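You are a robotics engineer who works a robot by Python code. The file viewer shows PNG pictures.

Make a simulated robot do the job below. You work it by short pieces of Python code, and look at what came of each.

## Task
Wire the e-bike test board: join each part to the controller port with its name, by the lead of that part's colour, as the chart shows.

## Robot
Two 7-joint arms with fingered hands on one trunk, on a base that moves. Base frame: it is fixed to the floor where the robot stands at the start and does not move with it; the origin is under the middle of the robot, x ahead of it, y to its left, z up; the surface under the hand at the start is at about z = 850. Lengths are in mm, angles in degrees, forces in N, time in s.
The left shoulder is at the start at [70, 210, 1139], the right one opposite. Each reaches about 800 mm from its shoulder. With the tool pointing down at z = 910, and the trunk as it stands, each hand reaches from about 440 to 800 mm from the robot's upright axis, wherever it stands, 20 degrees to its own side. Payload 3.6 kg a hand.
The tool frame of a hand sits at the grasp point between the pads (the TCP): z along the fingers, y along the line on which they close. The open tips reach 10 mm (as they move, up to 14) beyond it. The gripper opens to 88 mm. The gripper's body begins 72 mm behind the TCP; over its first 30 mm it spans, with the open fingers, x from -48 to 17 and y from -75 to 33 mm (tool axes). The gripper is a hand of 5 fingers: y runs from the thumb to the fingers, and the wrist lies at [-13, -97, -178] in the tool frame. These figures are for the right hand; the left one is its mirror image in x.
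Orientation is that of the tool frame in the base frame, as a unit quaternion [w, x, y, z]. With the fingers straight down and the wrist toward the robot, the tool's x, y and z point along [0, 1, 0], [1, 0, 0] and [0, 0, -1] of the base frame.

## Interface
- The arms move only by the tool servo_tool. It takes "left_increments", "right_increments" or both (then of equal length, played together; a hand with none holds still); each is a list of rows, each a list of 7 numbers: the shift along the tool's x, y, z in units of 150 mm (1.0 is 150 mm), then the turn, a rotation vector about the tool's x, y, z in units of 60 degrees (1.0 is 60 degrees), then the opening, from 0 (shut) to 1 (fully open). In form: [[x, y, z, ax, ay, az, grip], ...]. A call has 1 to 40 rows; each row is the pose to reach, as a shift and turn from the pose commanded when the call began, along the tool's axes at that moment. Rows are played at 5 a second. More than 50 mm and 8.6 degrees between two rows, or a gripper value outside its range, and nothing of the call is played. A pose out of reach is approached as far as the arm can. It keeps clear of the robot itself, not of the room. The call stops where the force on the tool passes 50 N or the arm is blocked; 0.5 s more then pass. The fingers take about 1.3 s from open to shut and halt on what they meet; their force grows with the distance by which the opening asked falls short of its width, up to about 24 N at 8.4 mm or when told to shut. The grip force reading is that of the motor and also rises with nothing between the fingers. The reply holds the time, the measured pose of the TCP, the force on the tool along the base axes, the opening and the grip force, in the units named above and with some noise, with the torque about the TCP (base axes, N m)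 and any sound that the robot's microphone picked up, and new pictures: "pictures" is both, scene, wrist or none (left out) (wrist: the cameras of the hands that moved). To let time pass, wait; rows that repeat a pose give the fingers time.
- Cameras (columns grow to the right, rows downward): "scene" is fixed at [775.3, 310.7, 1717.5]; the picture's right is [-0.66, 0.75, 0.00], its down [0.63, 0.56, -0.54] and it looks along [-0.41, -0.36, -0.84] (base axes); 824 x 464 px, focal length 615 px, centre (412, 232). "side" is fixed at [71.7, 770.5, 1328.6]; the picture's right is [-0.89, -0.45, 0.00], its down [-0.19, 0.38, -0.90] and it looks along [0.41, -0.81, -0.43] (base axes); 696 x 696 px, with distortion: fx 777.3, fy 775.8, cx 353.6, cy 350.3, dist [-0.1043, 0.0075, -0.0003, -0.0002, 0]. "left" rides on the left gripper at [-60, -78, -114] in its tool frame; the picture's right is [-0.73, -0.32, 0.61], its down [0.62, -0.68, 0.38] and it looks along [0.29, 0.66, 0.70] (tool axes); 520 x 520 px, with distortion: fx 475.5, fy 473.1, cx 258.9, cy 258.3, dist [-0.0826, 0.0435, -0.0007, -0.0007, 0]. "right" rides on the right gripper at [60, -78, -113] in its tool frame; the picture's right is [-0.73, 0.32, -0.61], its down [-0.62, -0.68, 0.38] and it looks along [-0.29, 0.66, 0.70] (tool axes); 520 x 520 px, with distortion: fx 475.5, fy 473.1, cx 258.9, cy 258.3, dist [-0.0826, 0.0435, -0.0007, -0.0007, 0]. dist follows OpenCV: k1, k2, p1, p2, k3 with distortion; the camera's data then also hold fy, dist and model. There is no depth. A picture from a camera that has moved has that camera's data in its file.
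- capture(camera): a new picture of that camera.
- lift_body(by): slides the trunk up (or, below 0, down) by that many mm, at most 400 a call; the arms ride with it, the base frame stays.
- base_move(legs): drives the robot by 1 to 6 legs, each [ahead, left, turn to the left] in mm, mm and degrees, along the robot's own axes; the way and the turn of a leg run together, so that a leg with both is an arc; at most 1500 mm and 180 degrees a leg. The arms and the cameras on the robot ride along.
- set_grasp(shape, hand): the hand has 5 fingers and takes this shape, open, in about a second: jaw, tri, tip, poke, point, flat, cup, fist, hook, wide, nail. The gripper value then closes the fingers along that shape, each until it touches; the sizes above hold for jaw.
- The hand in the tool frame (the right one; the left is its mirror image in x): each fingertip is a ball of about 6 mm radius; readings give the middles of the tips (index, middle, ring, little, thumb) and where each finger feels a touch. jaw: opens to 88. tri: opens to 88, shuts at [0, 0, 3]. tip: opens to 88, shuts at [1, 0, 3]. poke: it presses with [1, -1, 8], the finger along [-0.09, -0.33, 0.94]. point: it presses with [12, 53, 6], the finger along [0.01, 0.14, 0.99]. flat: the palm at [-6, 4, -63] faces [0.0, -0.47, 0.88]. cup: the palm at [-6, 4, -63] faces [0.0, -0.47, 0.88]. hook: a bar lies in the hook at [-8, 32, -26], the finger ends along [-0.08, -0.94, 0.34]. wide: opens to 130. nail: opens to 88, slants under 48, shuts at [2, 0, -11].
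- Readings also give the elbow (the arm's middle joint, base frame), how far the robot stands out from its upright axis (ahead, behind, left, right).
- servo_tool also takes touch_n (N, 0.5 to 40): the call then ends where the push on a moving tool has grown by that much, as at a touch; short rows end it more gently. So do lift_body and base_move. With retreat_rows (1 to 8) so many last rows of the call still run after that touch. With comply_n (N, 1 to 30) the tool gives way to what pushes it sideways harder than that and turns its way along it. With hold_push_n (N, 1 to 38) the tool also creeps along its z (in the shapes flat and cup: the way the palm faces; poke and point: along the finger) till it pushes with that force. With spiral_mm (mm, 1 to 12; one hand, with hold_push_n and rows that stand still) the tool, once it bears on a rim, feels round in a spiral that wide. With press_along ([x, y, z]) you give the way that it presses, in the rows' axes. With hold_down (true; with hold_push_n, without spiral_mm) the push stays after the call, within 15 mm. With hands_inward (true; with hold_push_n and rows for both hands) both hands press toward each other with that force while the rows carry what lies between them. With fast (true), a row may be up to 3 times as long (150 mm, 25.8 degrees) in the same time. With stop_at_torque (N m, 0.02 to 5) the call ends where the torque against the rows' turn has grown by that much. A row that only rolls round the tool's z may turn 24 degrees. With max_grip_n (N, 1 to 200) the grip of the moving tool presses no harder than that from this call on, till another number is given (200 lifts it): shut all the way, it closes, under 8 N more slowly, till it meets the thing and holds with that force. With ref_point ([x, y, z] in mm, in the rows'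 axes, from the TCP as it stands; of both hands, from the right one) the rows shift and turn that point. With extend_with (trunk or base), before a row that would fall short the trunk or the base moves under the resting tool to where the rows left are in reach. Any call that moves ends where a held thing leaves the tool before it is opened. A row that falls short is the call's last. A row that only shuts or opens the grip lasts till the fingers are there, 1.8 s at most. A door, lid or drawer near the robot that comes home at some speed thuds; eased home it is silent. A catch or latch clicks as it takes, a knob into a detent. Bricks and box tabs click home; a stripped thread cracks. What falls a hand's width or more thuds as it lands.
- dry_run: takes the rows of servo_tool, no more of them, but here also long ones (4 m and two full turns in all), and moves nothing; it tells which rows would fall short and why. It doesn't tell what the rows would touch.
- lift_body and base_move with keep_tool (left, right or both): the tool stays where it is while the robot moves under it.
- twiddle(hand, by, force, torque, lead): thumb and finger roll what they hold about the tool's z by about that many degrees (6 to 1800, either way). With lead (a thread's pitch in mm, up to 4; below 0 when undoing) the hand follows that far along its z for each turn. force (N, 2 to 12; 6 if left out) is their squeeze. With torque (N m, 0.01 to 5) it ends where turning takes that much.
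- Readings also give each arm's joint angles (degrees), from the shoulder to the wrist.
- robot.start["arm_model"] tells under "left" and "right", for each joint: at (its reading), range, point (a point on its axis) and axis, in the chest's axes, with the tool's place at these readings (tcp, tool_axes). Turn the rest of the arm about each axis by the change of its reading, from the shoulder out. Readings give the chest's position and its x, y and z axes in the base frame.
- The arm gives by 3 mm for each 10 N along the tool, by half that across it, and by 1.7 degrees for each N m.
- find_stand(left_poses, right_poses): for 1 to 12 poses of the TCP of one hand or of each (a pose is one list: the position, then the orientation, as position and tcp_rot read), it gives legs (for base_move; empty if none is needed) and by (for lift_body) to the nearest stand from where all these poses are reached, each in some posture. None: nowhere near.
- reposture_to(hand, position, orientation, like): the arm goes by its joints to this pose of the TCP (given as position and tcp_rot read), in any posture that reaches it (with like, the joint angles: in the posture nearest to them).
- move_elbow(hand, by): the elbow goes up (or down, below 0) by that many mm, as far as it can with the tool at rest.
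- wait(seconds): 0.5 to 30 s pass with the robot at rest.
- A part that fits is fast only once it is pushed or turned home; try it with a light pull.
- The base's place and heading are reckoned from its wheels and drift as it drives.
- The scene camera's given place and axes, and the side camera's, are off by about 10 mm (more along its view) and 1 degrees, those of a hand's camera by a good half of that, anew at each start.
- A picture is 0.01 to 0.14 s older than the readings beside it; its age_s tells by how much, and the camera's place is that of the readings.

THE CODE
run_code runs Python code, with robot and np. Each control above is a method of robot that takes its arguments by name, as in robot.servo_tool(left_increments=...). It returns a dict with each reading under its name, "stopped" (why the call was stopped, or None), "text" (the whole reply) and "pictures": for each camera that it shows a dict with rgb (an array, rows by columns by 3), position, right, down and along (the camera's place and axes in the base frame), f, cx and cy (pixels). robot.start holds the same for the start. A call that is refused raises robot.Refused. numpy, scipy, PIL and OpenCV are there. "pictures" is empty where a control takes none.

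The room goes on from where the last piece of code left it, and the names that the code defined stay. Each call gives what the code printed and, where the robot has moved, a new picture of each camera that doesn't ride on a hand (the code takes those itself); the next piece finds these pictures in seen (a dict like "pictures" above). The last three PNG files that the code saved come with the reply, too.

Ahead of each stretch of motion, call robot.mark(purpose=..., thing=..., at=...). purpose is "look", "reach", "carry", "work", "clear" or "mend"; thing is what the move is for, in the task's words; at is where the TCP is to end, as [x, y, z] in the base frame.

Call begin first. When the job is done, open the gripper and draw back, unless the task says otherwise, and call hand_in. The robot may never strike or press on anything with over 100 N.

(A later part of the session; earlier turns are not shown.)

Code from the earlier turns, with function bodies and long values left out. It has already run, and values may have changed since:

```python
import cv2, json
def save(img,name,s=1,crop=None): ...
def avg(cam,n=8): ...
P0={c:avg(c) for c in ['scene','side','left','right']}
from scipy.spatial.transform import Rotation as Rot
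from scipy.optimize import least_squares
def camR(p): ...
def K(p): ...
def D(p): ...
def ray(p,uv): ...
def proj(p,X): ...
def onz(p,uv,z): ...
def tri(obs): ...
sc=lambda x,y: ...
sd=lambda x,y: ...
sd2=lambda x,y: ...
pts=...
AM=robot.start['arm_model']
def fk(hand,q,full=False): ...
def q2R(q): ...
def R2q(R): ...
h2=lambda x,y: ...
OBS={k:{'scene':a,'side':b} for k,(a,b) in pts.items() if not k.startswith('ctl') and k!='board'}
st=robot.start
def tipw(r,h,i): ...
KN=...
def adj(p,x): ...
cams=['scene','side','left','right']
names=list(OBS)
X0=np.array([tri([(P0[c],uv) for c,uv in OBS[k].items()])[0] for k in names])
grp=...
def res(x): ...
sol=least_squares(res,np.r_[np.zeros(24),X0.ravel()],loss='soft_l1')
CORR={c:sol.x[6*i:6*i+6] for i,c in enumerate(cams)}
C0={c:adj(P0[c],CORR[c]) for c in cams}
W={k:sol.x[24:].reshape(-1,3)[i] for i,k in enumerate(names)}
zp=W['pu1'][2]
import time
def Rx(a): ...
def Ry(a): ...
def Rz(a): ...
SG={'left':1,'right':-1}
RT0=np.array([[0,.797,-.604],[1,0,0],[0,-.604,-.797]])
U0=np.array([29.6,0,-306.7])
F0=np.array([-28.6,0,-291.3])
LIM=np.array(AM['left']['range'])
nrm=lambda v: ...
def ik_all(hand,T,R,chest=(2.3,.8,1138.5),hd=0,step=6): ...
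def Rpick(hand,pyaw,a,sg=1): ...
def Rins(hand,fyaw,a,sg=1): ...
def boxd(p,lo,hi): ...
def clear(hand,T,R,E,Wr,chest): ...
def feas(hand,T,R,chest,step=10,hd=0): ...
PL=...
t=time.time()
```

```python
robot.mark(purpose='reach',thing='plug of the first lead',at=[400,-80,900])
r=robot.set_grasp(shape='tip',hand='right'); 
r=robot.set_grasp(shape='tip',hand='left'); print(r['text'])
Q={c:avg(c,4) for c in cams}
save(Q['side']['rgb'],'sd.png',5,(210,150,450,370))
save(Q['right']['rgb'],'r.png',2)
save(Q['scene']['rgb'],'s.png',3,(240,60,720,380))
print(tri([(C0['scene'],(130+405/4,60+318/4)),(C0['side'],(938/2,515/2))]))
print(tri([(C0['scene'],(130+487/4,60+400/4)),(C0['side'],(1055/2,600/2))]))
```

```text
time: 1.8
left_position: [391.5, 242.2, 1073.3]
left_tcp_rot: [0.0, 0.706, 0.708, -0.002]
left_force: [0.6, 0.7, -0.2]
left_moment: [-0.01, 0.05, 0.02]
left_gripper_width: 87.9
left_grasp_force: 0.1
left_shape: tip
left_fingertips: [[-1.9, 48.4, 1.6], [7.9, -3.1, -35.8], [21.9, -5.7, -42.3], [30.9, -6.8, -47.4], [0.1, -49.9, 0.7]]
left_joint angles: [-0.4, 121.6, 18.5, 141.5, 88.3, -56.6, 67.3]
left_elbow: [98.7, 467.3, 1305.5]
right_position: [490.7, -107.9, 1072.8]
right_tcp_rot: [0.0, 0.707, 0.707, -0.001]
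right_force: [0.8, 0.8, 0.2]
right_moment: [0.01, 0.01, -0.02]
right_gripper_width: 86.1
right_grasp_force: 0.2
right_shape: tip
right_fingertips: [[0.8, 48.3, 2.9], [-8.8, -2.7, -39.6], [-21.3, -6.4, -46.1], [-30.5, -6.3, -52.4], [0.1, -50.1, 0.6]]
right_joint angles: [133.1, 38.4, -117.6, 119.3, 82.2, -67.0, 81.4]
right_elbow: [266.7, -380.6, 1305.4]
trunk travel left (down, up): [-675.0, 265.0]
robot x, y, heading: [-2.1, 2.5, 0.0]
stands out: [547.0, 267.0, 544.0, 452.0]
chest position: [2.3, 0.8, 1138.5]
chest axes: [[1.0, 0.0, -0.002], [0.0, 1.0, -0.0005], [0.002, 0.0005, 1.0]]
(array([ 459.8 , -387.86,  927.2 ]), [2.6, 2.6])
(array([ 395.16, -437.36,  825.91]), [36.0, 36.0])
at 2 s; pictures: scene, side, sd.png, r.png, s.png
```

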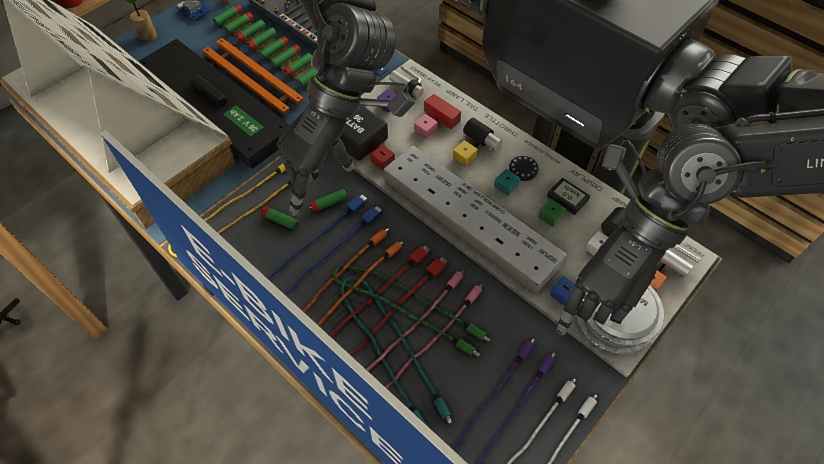

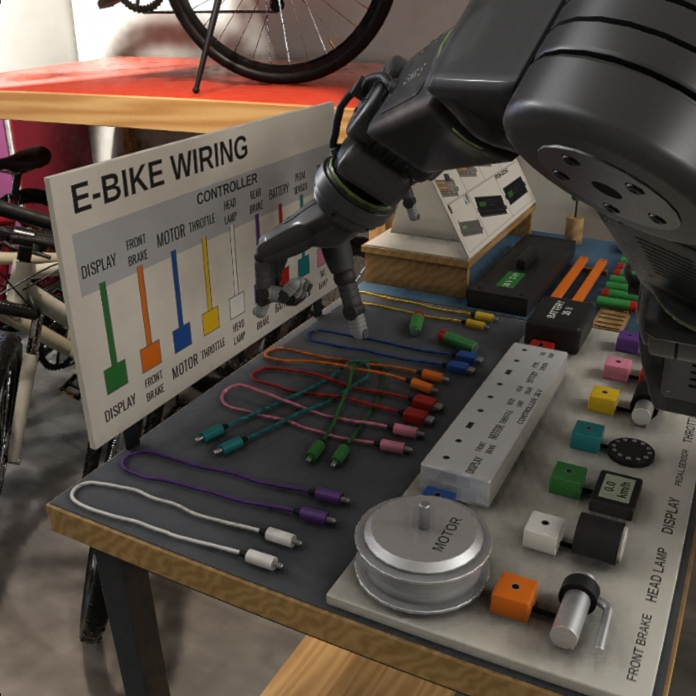

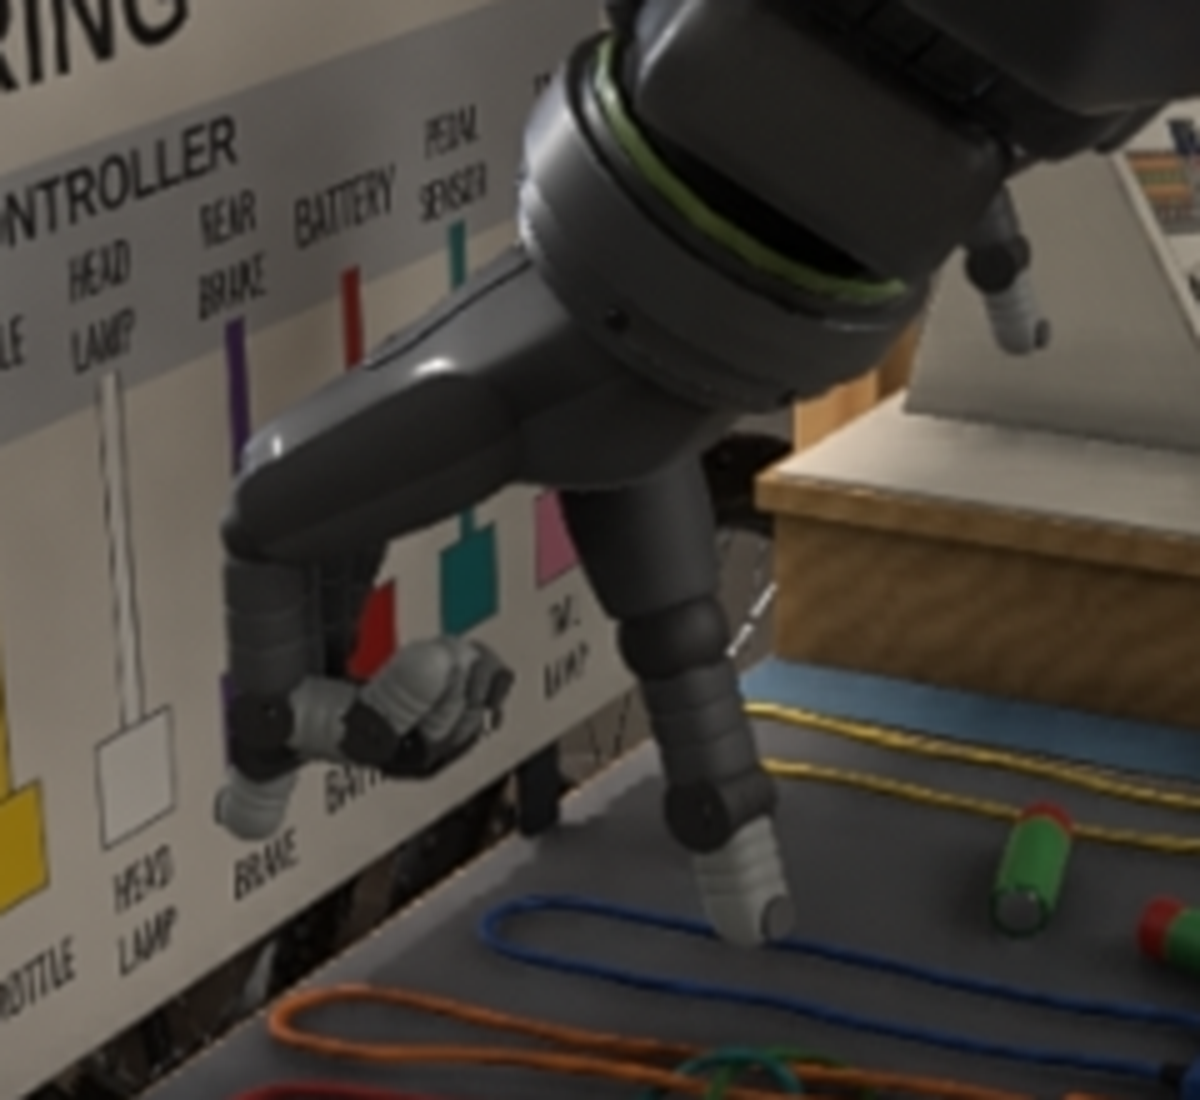

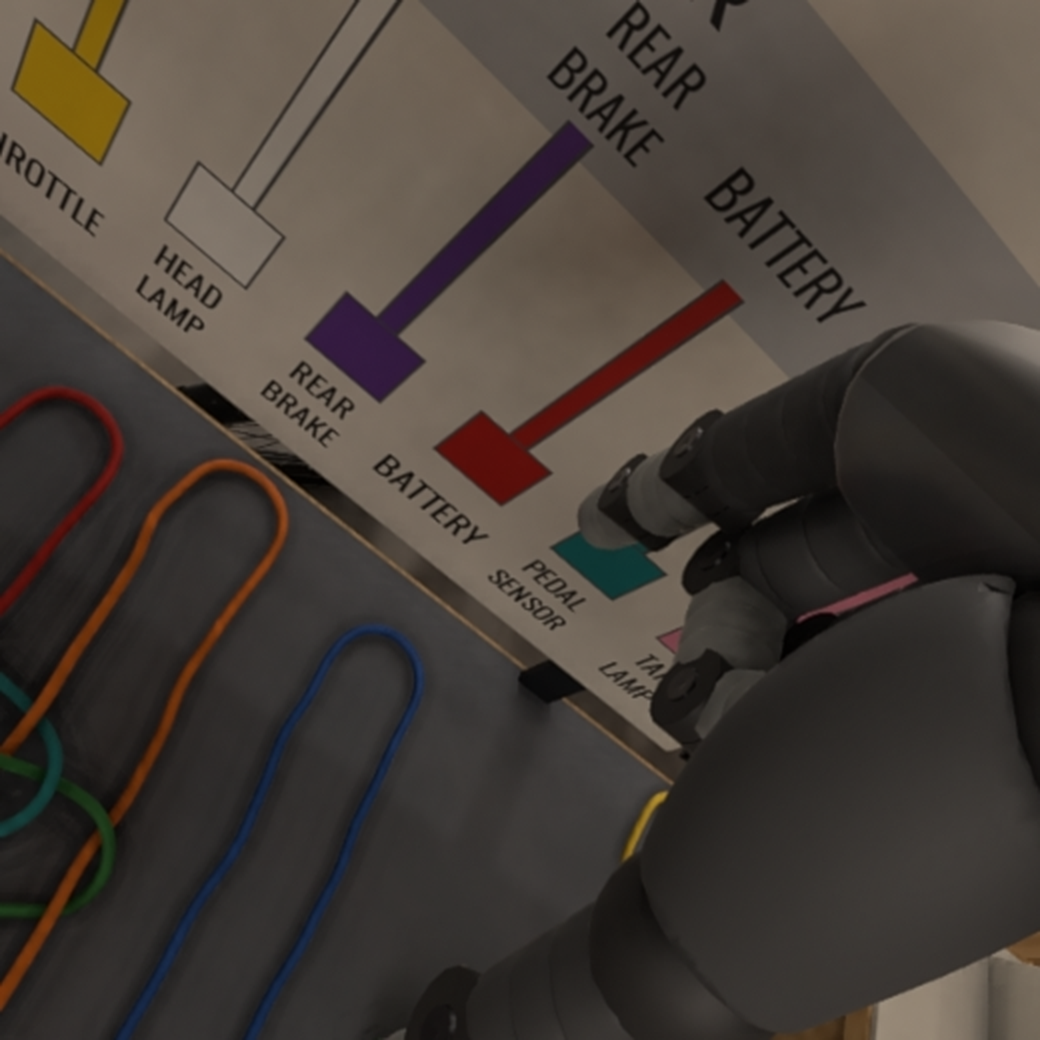

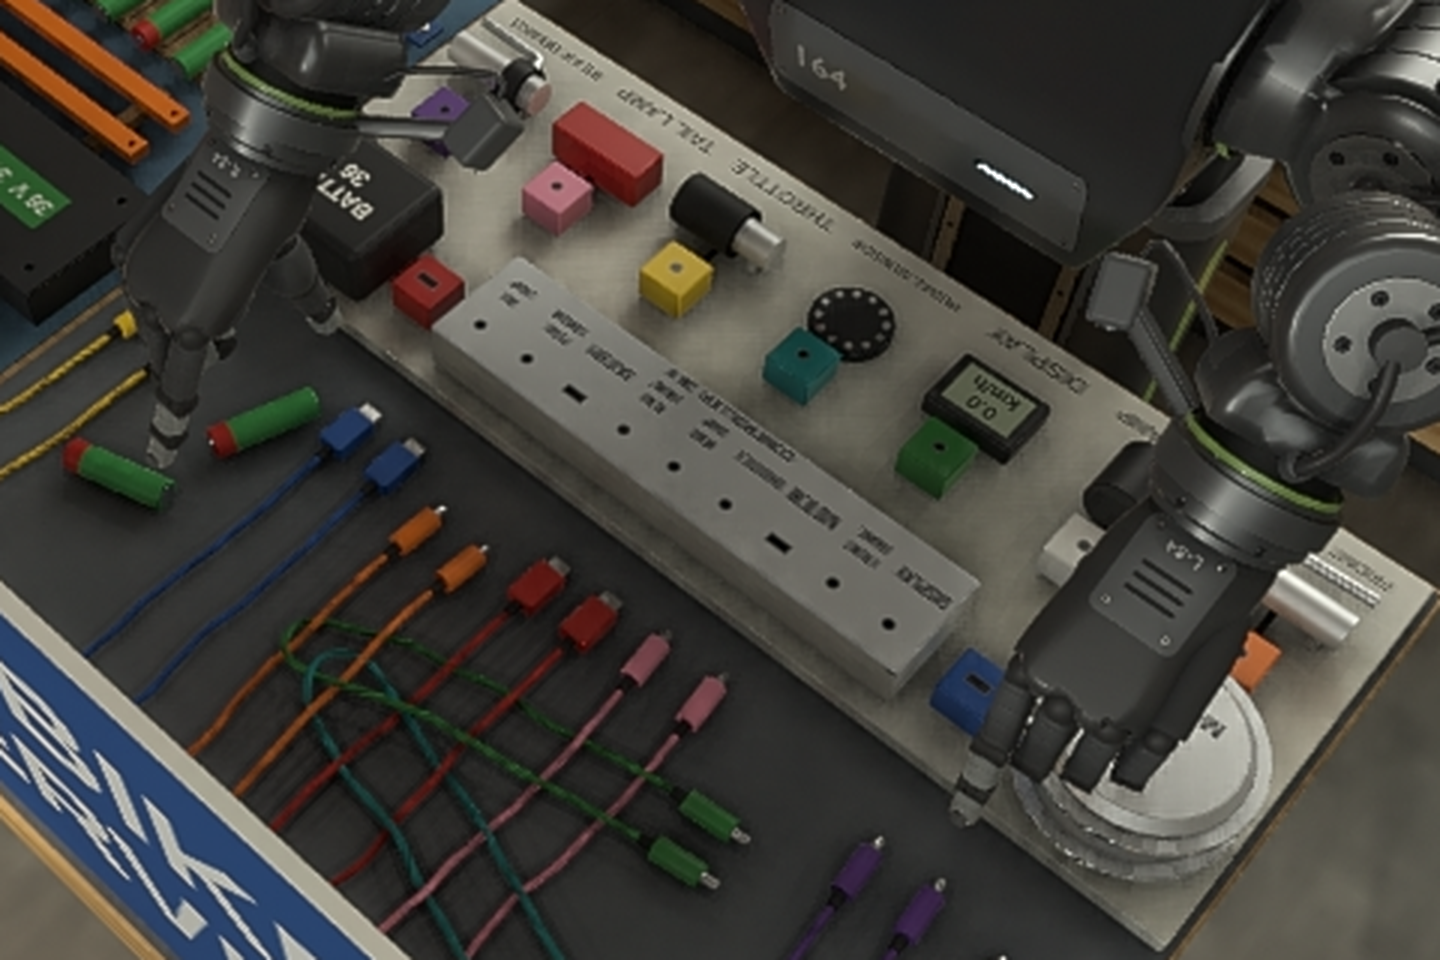

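```python
def cam(c,p): return adj(p,CORR[c]) if c in('scene','side') else p
T=np.array(r['left_position']);R=q2R(r['left_tcp_rot'])
S=cam('side',Q['side']);Sc=cam('scene',Q['scene'])
def ony(p,uv,y):
    o,d=ray(p,uv); return o+d*(y-o[1])/d[1]
z5=lambda x,y:(210+x/5,150+y/5)
for n,uv in [('PIP',(265,735)),('PIPbot',(265,778)),('DIP',(378,722)),('DIPbot',(390,768)),('MCP',(255,535)),('tip',(440,668))]:
    for yy in (33,40): print(n,yy,R.T@(ony(S,z5(*uv),T[1]+yy)-T))
print(R.T@(tri([(S,z5(265,735)),(Sc,(240+1140/3,60+768/3))])[0]-T))
print('thumb',R.T@(tri([(S,z5(745,905)),])[0]-T) if 0 else proj(S,tipw(r,'left',4))*5-[1050,750],proj(S,tipw(r,'left',0))*5-[1050,750],proj(S,tipw(r,'left',3))*5-[1050,750])
def clear(hand,T,R,E,Wr,chest):
    ch=np.array(chest); P=np.linspace(E,Wr,5); rad=np.array([62,52,46,44,46])
    cm=T+R@np.array([-SG[hand]*60,-78,-113]); P=np.r_[P,[cm],[T+R@np.array([SG[hand]*10,-20,-90])],[T+R@np.array([SG[hand]*12,-55,-122])]]; rad=np.r_[rad,22,35,45]
    d=[boxd(P-ch,(-100,-130,-150),(140,130,300)),boxd(P-ch,(-200,-90,-900),(20,90,0)),boxd(P,(645,-290,850),(660,285,1180)),boxd(P,(50,-900,0),(330,350,890)),boxd(P,(50,-900,0),(650,350,850)),boxd(P,(458,-900,850),(700,-387,928)),boxd(P,(510,-900,850),(700,-400,1130))]
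    return np.min(np.array(d)-rad)
for a in (30,40):
  for bx,h in [(0,0),(0,60),(0,120),(0,160),(-40,100)]:
    ch=(bx,0,1139+h); print('== a',a,'bx',bx,'h',h)
    print(' pick',' '.join('%s:%d/%d'%(k,feas('left',W[k],Rpick('left',y,a),ch)[0],feas('right',W[k],Rpick('right',y,a),ch)[0]) for k,y in PL.items()))
    print(' pick-',' '.join('%s:%d/%d'%(k,feas('left',W[k],Rpick('left',y,a,-1),ch)[0],feas('right',W[k],Rpick('right',y,a,-1),ch)[0]) for k,y in PL.items()))
```

```text
PIP 33 [ 32.86  22.24 -28.2 ]
PIP 40 [ 39.86  17.46 -31.51]
PIPbot 33 [ 32.88  22.76 -20.4 ]
PIPbot 40 [ 39.88  17.97 -23.82]
DIP 33 [ 32.9   -0.09 -34.28]
DIP 40 [ 39.91  -4.55 -37.51]
DIPbot 33 [ 32.93  -1.98 -26.53]
DIPbot 40 [ 39.93  -6.42 -29.87]
MCP 33 [ 32.76  21.85 -63.14]
MCP 40 [ 39.77  17.07 -65.96]
tip 33 [ 32.91 -12.33 -45.63]
tip 40 [ 39.91 -16.62 -48.7 ]
[ 43.14  13.05 -34.48]
thumb [743.37 898.28] [257.88 802.11] [416.39 648.59]
== a 30 bx 0 h 0
 pick ye1:-99/-41 ye2:-99/-30 blue1:23/17 blue2:29/21 or1:31/22 or2:30/25 red1:31/28 red2:31/29 pink1:29/30 pink2:26/30 pu1:15/16 pu2:11/8 wh1:4/-99 wh2:3/-99 gr1:-7/27 gr2:-10/31 te1:-9/15 te2:-99/17
 pick- ye1:-99/-4 ye2:-99/-6 blue1:-99/-4 blue2:-99/-1 or1:-99/-5 or2:-99/-5 red1:-9/-4 red2:-6/-8 pink1:-2/-12 pink2:-3/-99 pu1:-4/-99 pu2:-6/-99 wh1:-7/-99 wh2:-4/-99 gr1:2/4 gr2:2/-4 te1:17/-99 te2:19/-99
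== a 30 bx 0 h 60
 pick ye1:-99/-41 ye2:-99/-30 blue1:21/20 blue2:28/24 or1:29/24 or2:30/27 red1:30/28 red2:30/30 pink1:30/32 pink2:28/31 pu1:17/13 pu2:14/4 wh1:10/-99 wh2:5/-99 gr1:-5/30 gr2:-8/32 te1:-6/15 te2:-99/17
 pick- ye1:-99/-2 ye2:-99/-2 blue1:-99/-1 blue2:-99/-2 or1:-99/-3 or2:-99/-4 red1:-8/-4 red2:-6/-8 pink1:-2/-10 pink2:-1/-99 pu1:-4/-99 pu2:-3/-99 wh1:-4/-99 wh2:-3/-99 gr1:1/4 gr2:3/-8 te1:16/-99 te2:19/-99
== a 30 bx 0 h 120
 pick ye1:-99/-41 ye2:-99/-30 blue1:17/21 blue2:24/25 or1:27/25 or2:28/27 red1:30/29 red2:29/31 pink1:30/33 pink2:29/32 pu1:18/6 pu2:15/-99 wh1:10/-99 wh2:6/-99 gr1:-5/33 gr2:-10/36 te1:-99/16 te2:-99/15
 pick- ye1:-99/0 ye2:-99/-1 blue1:-99/0 blue2:-99/0 or1:-99/-4 or2:-99/-6 red1:-10/-6 red2:-5/-7 pink1:-4/-12 pink2:-2/-99 pu1:-1/-99 pu2:0/-99 wh1:-1/-99 wh2:0/-99 gr1:0/0 gr2:3/-99 te1:19/-99 te2:23/-99
== a 30 bx 0 h 160
 pick ye1:-99/-41 ye2:-99/-30 blue1:12/22 blue2:21/25 or1:24/25 or2:27/27 red1:30/29 red2:29/31 pink1:30/33 pink2:29/30 pu1:18/-99 pu2:17/-99 wh1:9/-99 wh2:6/-99 gr1:-5/36 gr2:-99/35 te1:-99/13 te2:-99/10
 pick- ye1:-99/1 ye2:-99/0 blue1:-99/-1 blue2:-99/-1 or1:-99/-2 or2:-99/-5 red1:-12/-6 red2:-8/-10 pink1:-4/-99 pink2:-1/-99 pu1:0/-99 pu2:0/-99 wh1:0/-99 wh2:0/-99 gr1:0/-99 gr2:6/-99 te1:23/-99 te2:26/-99
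== a 30 bx -40 h 100
 pick ye1:-99/-41 ye2:-99/-30 blue1:11/18 blue2:20/20 or1:22/20 or2:23/20 red1:27/26 red2:26/28 pink1:25/28 pink2:22/27 pu1:14/-99 pu2:11/-99 wh1:4/-99 wh2:0/-99 gr1:-12/36 gr2:-99/36 te1:-99/13 te2:-99/10
 pick- ye1:-99/1 ye2:-99/-2 blue1:-99/-3 blue2:-99/-5 or1:-99/-6 or2:-99/-9 red1:-99/-10 red2:-12/-99 pink1:-7/-99 pink2:-3/-99 pu1:-5/-99 pu2:-4/-99 wh1:-2/-99 wh2:0/-99 gr1:1/-99 gr2:2/-99 te1:23/-99 te2:28/-99
== a 40 bx 0 h 0
 pick ye1:-99/-46 ye2:-99/-30 blue1:19/12 blue2:24/16 or1:23/16 or2:23/18 red1:23/21 red2:22/24 pink1:20/26 pink2:20/27 pu1:7/11 pu2:4/2 wh1:-2/-99 wh2:-5/-99 gr1:-13/30 gr2:-99/35 te1:-8/16 te2:-99/22
 pick- ye1:-99/-2 ye2:-99/-6 blue1:-99/-6 blue2:-99/-8 or1:-99/-9 or2:-99/-12 red1:-99/-13 red2:-12/-99 pink1:-10/-99 pink2:-7/-99 pu1:-9/-99 pu2:-8/-99 wh1:-5/-99 wh2:-2/-99 gr1:1/6 gr2:1/-2 te1:9/10 te2:11/-99
== a 40 bx 0 h 60
 pick ye1:-99/-46 ye2:-99/-30 blue1:16/13 blue2:23/17 or1:21/16 or2:21/19 red1:24/22 red2:23/25 pink1:21/26 pink2:20/27 pu1:9/5 pu2:6/-99 wh1:0/-99 wh2:-4/-99 gr1:-11/31 gr2:-99/35 te1:-9/18 te2:-99/22
 pick- ye1:-99/0 ye2:-99/-4 blue1:-99/-6 blue2:-99/-5 or1:-99/-10 or2:-99/-12 red1:-99/-11 red2:-13/-99 pink1:-9/-99 pink2:-8/-99 pu1:-5/-99 pu2:-6/-99 wh1:-4/-99 wh2:-1/-99 gr1:-1/6 gr2:-2/-6 te1:9/-99 te2:13/-99
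== a 40 bx 0 h 120
 pick ye1:-99/-46 ye2:-99/-30 blue1:9/13 blue2:18/17 or1:18/16 or2:20/18 red1:23/22 red2:22/24 pink1:21/25 pink2:21/25 pu1:9/-99 pu2:5/-99 wh1:-1/-99 wh2:-5/-99 gr1:-11/31 gr2:-99/35 te1:-99/20 te2:-99/19
 pick- ye1:-99/2 ye2:-99/-2 blue1:-99/-6 blue2:-99/-7 or1:-99/-9 or2:-99/-12 red1:-99/-13 red2:-99/-99 pink1:-10/-99 pink2:-6/-99 pu1:-6/-99 pu2:-6/-99 wh1:-1/-99 wh2:0/-99 gr1:-2/0 gr2:1/-99 te1:15/-99 te2:19/-99
== a 40 bx 0 h 160
 pick ye1:-99/-46 ye2:-99/-30 blue1:-99/13 blue2:12/15 or1:12/14 or2:16/15 red1:21/20 red2:20/22 pink1:21/23 pink2:19/21 pu1:7/-99 pu2:5/-99 wh1:-4/-99 wh2:-10/-99 gr1:-99/31 gr2:-99/35 te1:-99/17 te2:-99/15
 pick- ye1:-99/3 ye2:-99/0 blue1:-99/-5 blue2:-99/-6 or1:-99/-10 or2:-99/-11 red1:-99/-13 red2:-14/-99 pink1:-11/-99 pink2:-8/-99 pu1:-6/-99 pu2:-6/-99 wh1:0/-99 wh2:0/-99 gr1:-2/-99 gr2:5/-99 te1:25/-99 te2:24/-99
== a 40 bx -40 h 100
 pick ye1:-99/-99 ye2:-99/-30 blue1:-99/7 blue2:9/11 or1:4/8 or2:9/10 red1:16/15 red2:16/17 pink1:15/18 pink2:13/17 pu1:1/-99 pu2:-1/-99 wh1:-11/-99 wh2:-99/-99 gr1:-99/31 gr2:-99/35 te1:-99/18 te2:-99/16
 pick- ye1:-99/3 ye2:-99/1 blue1:-99/-7 blue2:-99/-9 or1:-99/-11 or2:-99/-99 red1:-99/-99 red2:-99/-99 pink1:-13/-99 pink2:-13/-99 pu1:-8/-99 pu2:-4/-99 wh1:1/-99 wh2:1/-99 gr1:0/-99 gr2:1/-99 te1:16/-99 te2:20/-99
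at 2 s; pictures: none, as the robot has not moved
```

```python
def ortho(p,x0,x1,y0,y1,z,s=4,gain=1.0,grid=50):
    """top view, +x up, +y left"""
    xs=np.arange(x1,x0,-1/s); ys=np.arange(y1,y0,-1/s)
    X,Y=np.meshgrid(xs,ys,indexing='ij'); Pw=np.stack([X,Y,np.full_like(X,z)],-1).reshape(-1,3)
    Xc=(Pw-p['position'])@camR(p).T; x=Xc[:,0]/Xc[:,2]; y=Xc[:,1]/Xc[:,2]; d=D(p); r2=x*x+y*y
    k=1+d[0]*r2+d[1]*r2*r2; xd=x*k+2*d[2]*x*y+d[3]*(r2+2*x*x); yd=y*k+d[2]*(r2+2*y*y)+2*d[3]*x*y
    Km=K(p); u=Km[0,0]*xd+Km[0,2]; v=Km[1,1]*yd+Km[1,2]; u[(Xc[:,2]<1)|(r2>1)]=-9
    im=cv2.remap(p['rgb'],u.reshape(X.shape).astype(np.float32),v.reshape(X.shape).astype(np.float32),cv2.INTER_CUBIC)
    im=np.clip(255*(im/255.)**(1/gain),0,255).astype(np.uint8)
    if grid:
        for gx in range(int(np.ceil(x0/grid))*grid,int(x1)+1,grid):
            for gy in range(int(np.ceil(y0/grid))*grid,int(y1)+1,grid):
                cv2.drawMarker(im,(int(round((y1-gy)*s)),int(round((x1-gx)*s))),(0,255,255),cv2.MARKER_CROSS,7,1)
            cv2.putText(im,str(gx),(2,int((x1-gx)*s)+4),0,.45,(255,255,0),1)
        for gy in range(int(np.ceil(y0/grid))*grid,int(y1)+1,grid):
            cv2.putText(im,str(gy),(int((y1-gy)*s)-14,12),0,.45,(255,255,0),1)
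    return im
save(ortho(C0['left'],360,450,180,340,857.5,8,1.6,10),'a.png')
save(ortho(cam('scene',Q['scene']),330,660,-360,350,855,2.2,1.5),'b.png')
save(ortho(cam('side',Q['side']),330,660,-360,350,855,2.2,1.5),'c.png')
```

```text
at 2 s; pictures: a.png, b.png, c.png
```

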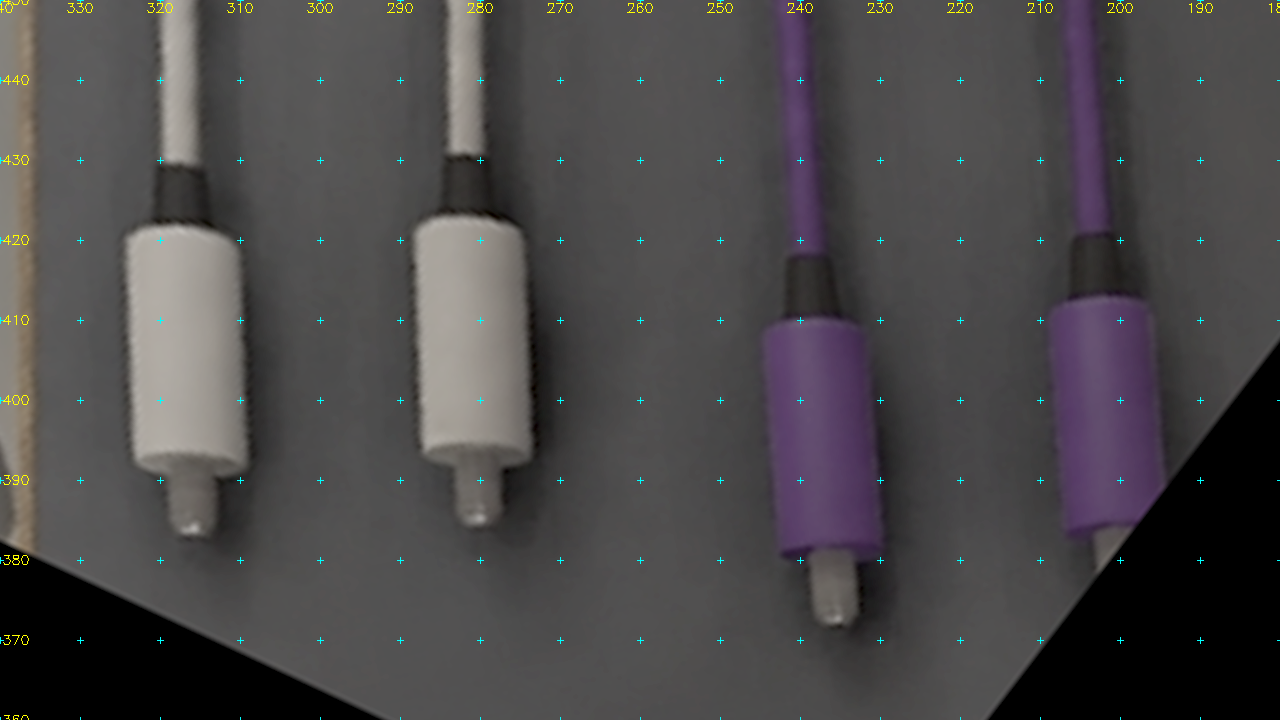

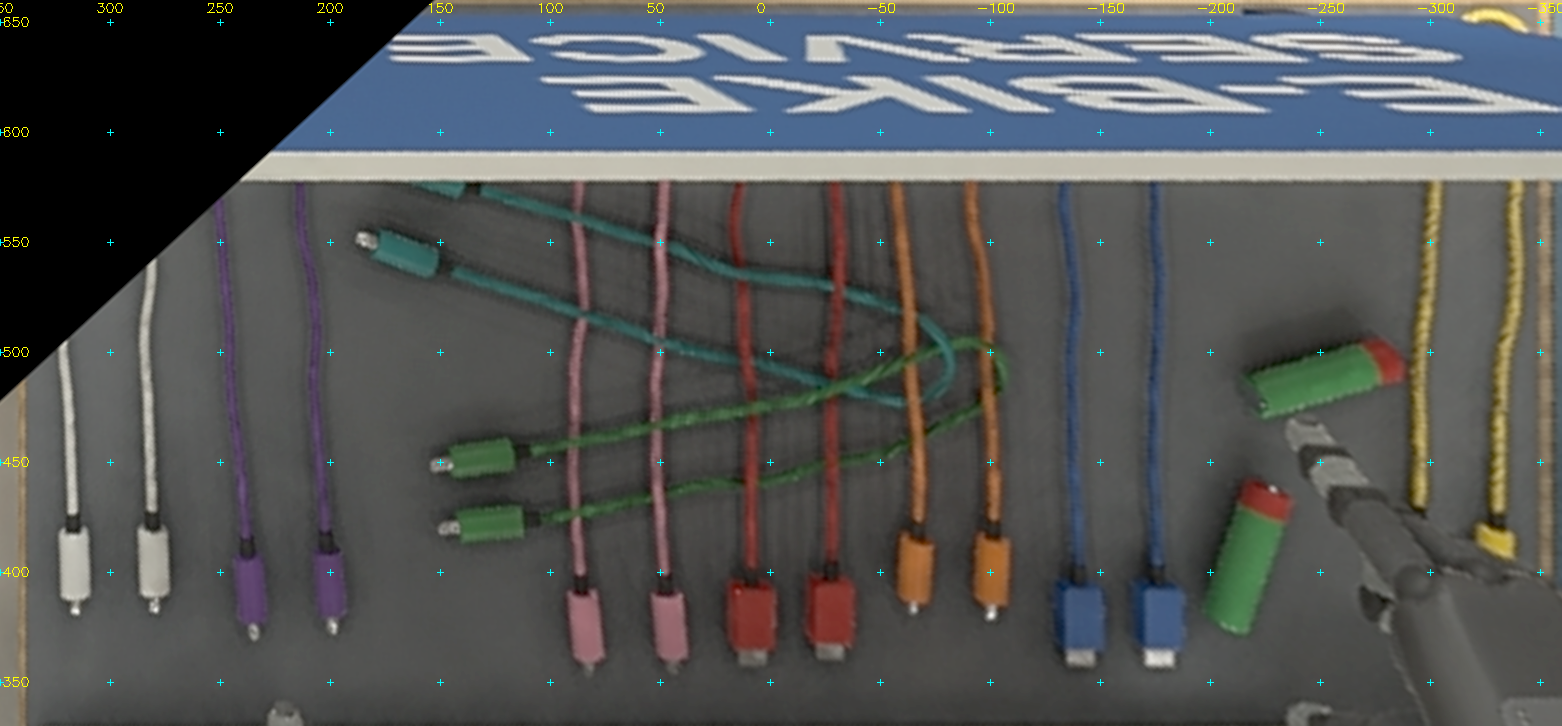

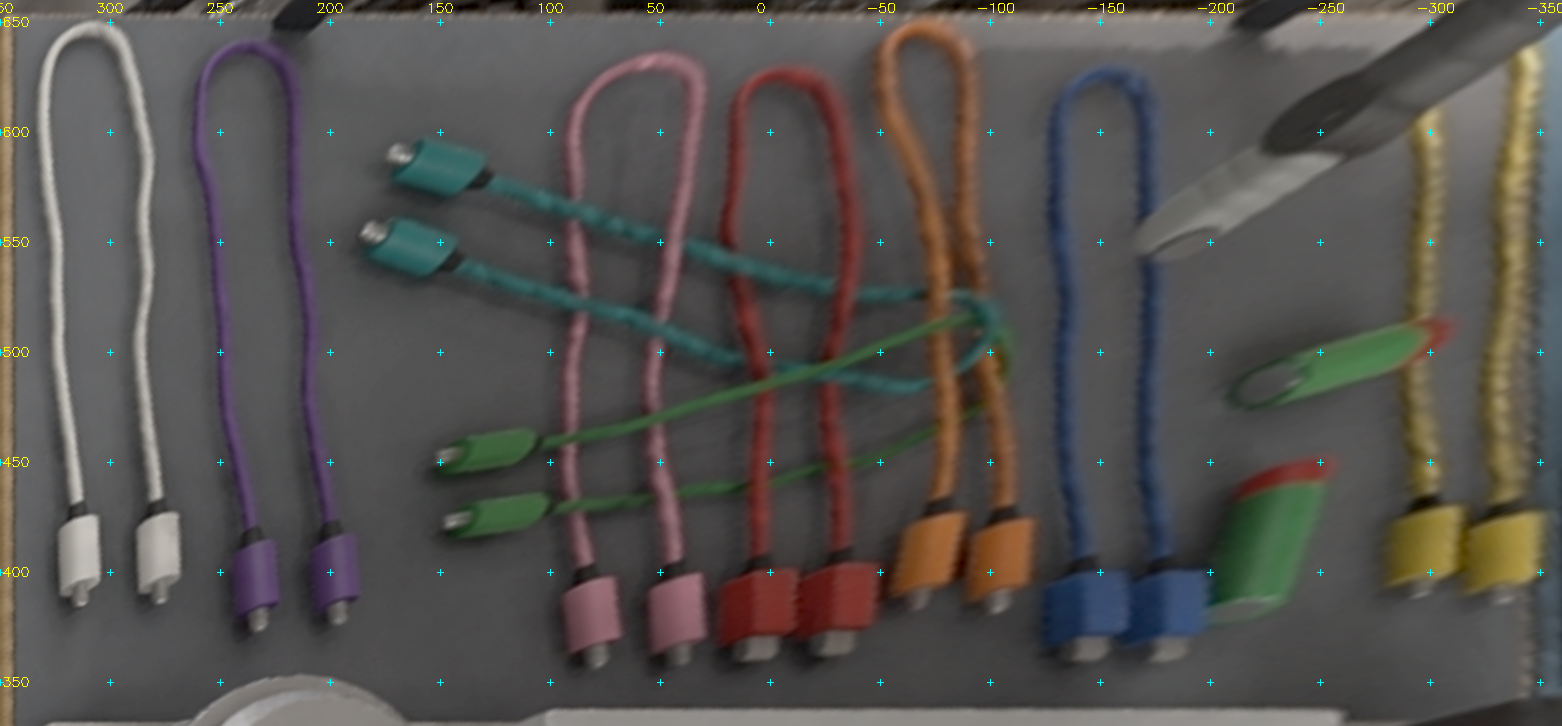

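```python
for h in (80,110,140,170):
    ch=(2,0,1139+h); print('h',h)
    for k in ['c_red','p_red','c_blue','p_blue']:
        print('  ',k,[(hand,int(feas(hand,W[k]+[0,0,16],Rins(hand,0,37),ch,4)[0]),feas(hand,W[k]+[0,0,16],Rins(hand,0,37),ch,4)[1]) for hand in ['right']])
    print('   red1',feas('right',W['red1'],Rpick('right',180,37),ch,4))
LAST=r; LOG=[]
GR={'left':1.0,'right':1.0}
def pose(hand,r=None):
    r=r or LAST; return np.array(r[hand+'_position'],float),q2R(r[hand+'_tcp_rot'])
def path(hand,wps,v=38,w=7.0,ease=True,start=None,nmin=2):
    """wps: [(pos,R,grip)], rounded corners; returns absolute poses per row"""
    T0,R0=start or pose(hand)
    P=[T0]+[np.array(x[0],float) for x in wps]; Rs=[R0]+[x[1] for x in wps]; G=[GR[hand]]+[x[2] for x in wps]
    rv=[Rot.from_matrix(Rs[i].T@Rs[i+1]).as_rotvec() for i in range(len(wps))]
    dur=np.array([max(np.linalg.norm(P[i+1]-P[i])/v,np.degrees(np.linalg.norm(rv[i]))/w,abs(G[i+1]-G[i])*5,1e-3) for i in range(len(wps))])
    cum=np.r_[0,np.cumsum(dur)]; tot=cum[-1]
    def at(s):
        s=min(max(s,0),tot); i=min(np.searchsorted(cum,s,'right')-1,len(wps)-1); f=(s-cum[i])/dur[i]
        return P[i]+(P[i+1]-P[i])*f,Rs[i]@Rot.from_rotvec(rv[i]*f).as_matrix(),G[i]+(G[i+1]-G[i])*f
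    n=max(nmin,int(np.ceil(tot+(1.4 if ease else 0))))
    wt=np.ones(n)
    if ease and n>3: wt[0]=.5; wt[-1]=.35; wt[-2]=.75
    ss=np.cumsum(wt)/wt.sum()*tot; out=[]
    for s in ss:
        e=min(.7,s,tot-s); a=[at(s-e),at(s),at(s+e)]
        out.append(((a[0][0]+2*a[1][0]+a[2][0])/4,Rot.from_matrix([x[1] for x in a]).mean([1,2,1]).as_matrix(),a[1][2]))
    return out
def rows(hand,ps,start=None):
    T0,R0=start or pose(hand)
    return [list(R0.T@(p-T0)/150)+list(np.degrees(Rot.from_matrix(R0.T@R).as_rotvec())/60)+[float(np.clip(g,0,1))] for p,R,g in ps]
def rep(hand,r=None):
    r=r or LAST
    print('t',r['time'],hand,'pos',r[hand+'_position'],'F',r[hand+'_force'],'M',r[hand+'_moment'],'w',r[hand+'_gripper_width'],'gf',r[hand+'_grasp_force'],'q',r[hand+'_joint angles'],'chest',r['chest position'][2],'stopped',r['stopped'])
    known=('time','left_position','left_tcp','left_force','left_moment','left_gr','left_sh','left_fingertips','left_joint','left_elbow','right_position','right_tcp','right_force','right_moment','right_gr','right_sh','right_fingertips','right_joint','right_elbow','trunk travel','robot x','stands out','chest')
    for l in r['text'].split('\n'):
        if not l.startswith(known): print('   >',l)
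def play(hand,ps,quiet=False,start=None,**kw):
    global LAST
    r=robot.servo_tool(**{hand+'_increments':rows(hand,ps,start)},**kw); LAST=r; GR[hand]=ps[-1][2]; LOG.append({k:v for k,v in r.items() if k!='pictures'})
    if not quiet: rep(hand)
    return r
def go(hand,wps,v=38,w=7.0,**kw): return play(hand,path(hand,wps,v,w),**kw)
def dry(hand,wps,v=38,w=7.0):
    ps=path(hand,wps,v,w); r=robot.dry_run(**{hand+'_increments':rows(hand,ps)}); print(len(ps),'rows:',r['text']); return r
def qmap(hand,ps,chest=None):
    chest=chest or LAST['chest position']; q=np.array(LAST[hand+'_joint angles'])
    for p,R,g in ps:
        f=feas(hand,p,R,chest,6); print(p,int(f[0]),f[1])
Rp=Rpick('right',180,37)
dry('right',[(W['red1']+[25,0,70],Rp,.4),(W['red1'],Rp,.4),(W['red1']+[0,0,70],Rp,.4),(W['c_red']+[0,0,40],Rins('right',0,37),.4)],v=60,w=12)
```

```text
h 80
   c_red [('right', -5, array([  61.23,   54.89, -127.52,  149.77,  -35.54,  -62.2 ,   21.76]))]
   p_red [('right', -1, array([-62.47,  51.82,   9.92, 145.44,  51.6 , -16.79, -87.84]))]
   c_blue [('right', -2, array([ 27.18,  24.91, -91.35, 136.55, -22.56, -73.08,  -8.79]))]
   p_blue [('right', 3, array([ 31.25,   0.68, -96.75, 115.02, -21.94, -77.89,  -3.16]))]
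   red1 (np.float64(26.386715882189264), array([  80.16,   24.39, -118.83,   79.85,  -31.7 ,   54.61,  123.95]), array([ 353.04, -313.32, 1155.68]))
h 110
   c_red [('right', 0, array([  57.48,   53.55, -127.63,  144.17,  -40.16,  -60.26,   24.84]))]
   p_red [('right', 4, array([-58.33,  51.1 ,   3.45, 139.94,  54.67, -14.05, -94.33]))]
   c_blue [('right', 12, array([ 25.99,  26.21, -93.17, 131.9 , -26.15, -68.07,  -5.34]))]
   p_blue [('right', 9, array([ 23.65,   2.51, -93.58, 110.82, -27.07, -70.65,  -6.27]))]
   red1 (np.float64(26.21774027194857), array([  76.22,   22.37, -119.  ,   74.8 ,  -31.58,   54.78,  120.7 ]), array([ 351.3 , -303.11, 1165.47]))
h 140
   c_red [('right', 5, array([  53.84,   51.96, -127.21,  138.33,  -44.29,  -58.49,   28.18]))]
   p_red [('right', 9, array([ -54.11,   50.24,   -2.44,  134.15,   61.18,  -11.42, -103.58]))]
   c_blue [('right', 17, array([ 24.87,  26.85, -94.65, 126.83, -29.74, -63.49,  -1.61]))]
   p_blue [('right', 9, array([  3.98,   2.28, -78.83, 106.09, -34.58, -55.78, -21.49]))]
   red1 (np.float64(25.56626210287999), array([  72.19,   20.01, -119.08,   68.85,  -31.12,   55.43,  117.18]), array([ 348.11, -290.93, 1174.76]))
h 170
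   c_red [('right', 11, array([  50.31,   50.16, -126.47,  132.24,  -48.12,  -56.86,   31.76]))]
   p_red [('right', 9, array([ -49.84,   49.21,   -7.86,  128.08,   73.25,   -9.12, -117.88]))]
   c_blue [('right', 21, array([ 19.96,  27.14, -92.  , 121.36, -33.42, -57.33,  -1.04]))]
   p_blue [('right', 9, array([  6.63,   3.32, -81.82, 100.83, -36.98, -53.05, -13.86]))]
   red1 (np.float64(24.30065260395571), array([  68.02,   17.17, -119.09,   61.74,  -30.31,   56.7 ,  113.35]), array([ 343.12, -276.15, 1183.42]))
20 rows: right hand would fall short: row 16, 17, 18, 19, 20 (row 16: joint 4 at its end (1 is at the shoulder); short by 5.0 mm and 3.0 degrees; the last pose is in reach with the trunk moved by 150.0 mm; with extend_with the robot looks for a place from which the rows are in reach)
right fingertips at the last pose, as now bent (base frame): [[295.0, -31.0, 935.0], [267.0, -82.0, 967.0], [270.0, -85.0, 981.0], [270.0, -86.0, 992.0], [295.0, -129.0, 936.0]]
at 2 s; pictures: scene, side
```

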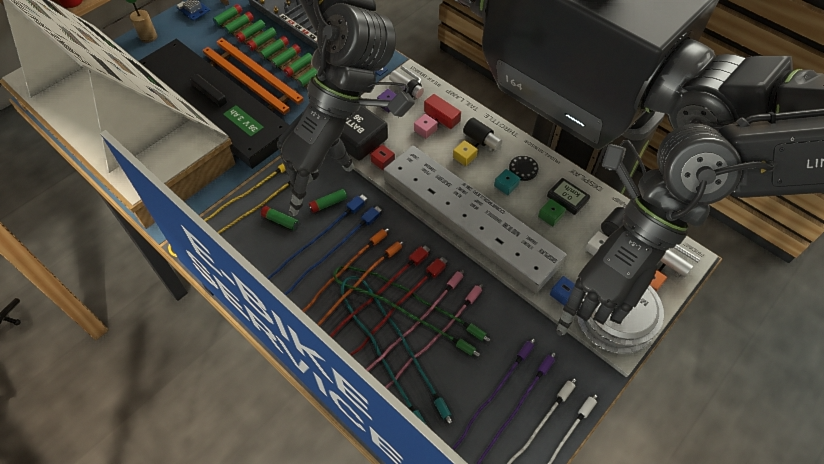

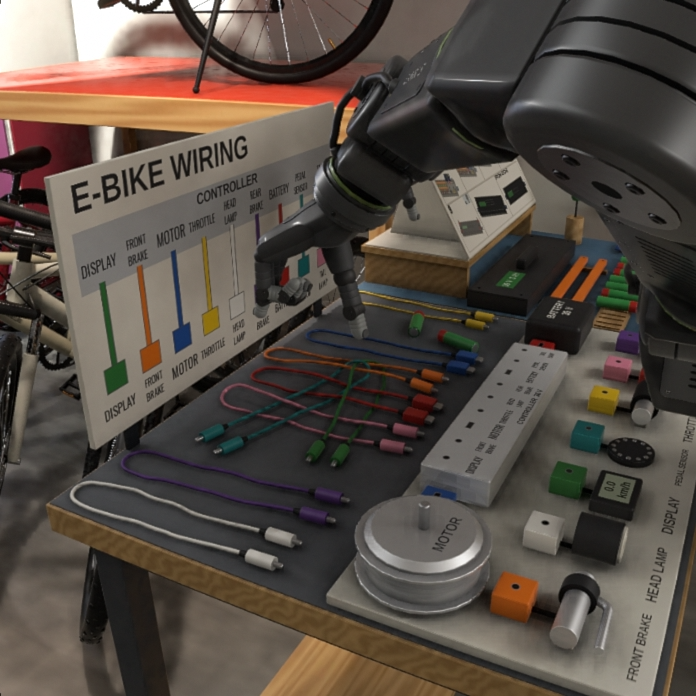

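```python
robot.mark(purpose='reach',thing='red lead, first plug',at=[384,-26,858])
LAST=robot.lift_body(by=160,keep_tool='right'); rep('right'); print(LAST['left_position'],LAST['chest position'],LAST['chest axes'])
wps=[(W['red1']+[10,0,95],Rp,.36)]
d=dry('right',wps)
if 'short' not in d['text']:
    go('right',wps)
    A1=avg('right',4); A1['T'],A1['R']=pose('right'); A1['tips']=LAST['right_fingertips']
    print(LAST['right_fingertips'],LAST['right_elbow'])
    save((255*(A1['rgb']/255.)**(1/1.5)).astype(np.uint8),'r.png',2)
```

```text
t 4.7 right pos [490.0, -108.1, 1071.8] F [0.0, 0.5, -0.2] M [-0.01, 0.02, 0.02] w 86.1 gf 0.0 q [114.6, 34.9, -127.6, 122.9, 53.2, -60.9, 101.4] chest 1298.4 stopped None
[390.7, 241.8, 1231.4] [2.7, 1.5, 1298.4] [[1.0, 0.0, -0.0022], [0.0, 1.0, -0.0005], [0.0022, 0.0005, 1.0]]
16 rows: every row is in reach
right fingertips at the last pose, as now bent (base frame): [[393.0, 23.0, 953.0], [425.0, -28.0, 981.0], [439.0, -31.0, 978.0], [450.0, -32.0, 977.0], [394.0, -75.0, 953.0]]
t 9.0 right pos [395.0, -25.3, 952.2] F [-0.8, -0.6, -0.3] M [-0.01, 0.02, 0.0] w 30.4 gf 0.0 q [71.4, 28.4, -101.2, 80.4, 131.7, -62.4, -45.8] chest 1301.4 stopped None
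   > right joints allow a turn about the tool's z of: [160.0, -30.0]
[[0.4, 22.2, 3.7], [-8.8, -2.7, -39.6], [-21.3, -6.4, -46.1], [-30.9, -7.8, -52.0], [0.3, -23.5, 3.5]] [338.3, -335.3, 1206.5]
at 9 s; pictures: scene, side, r.png
```

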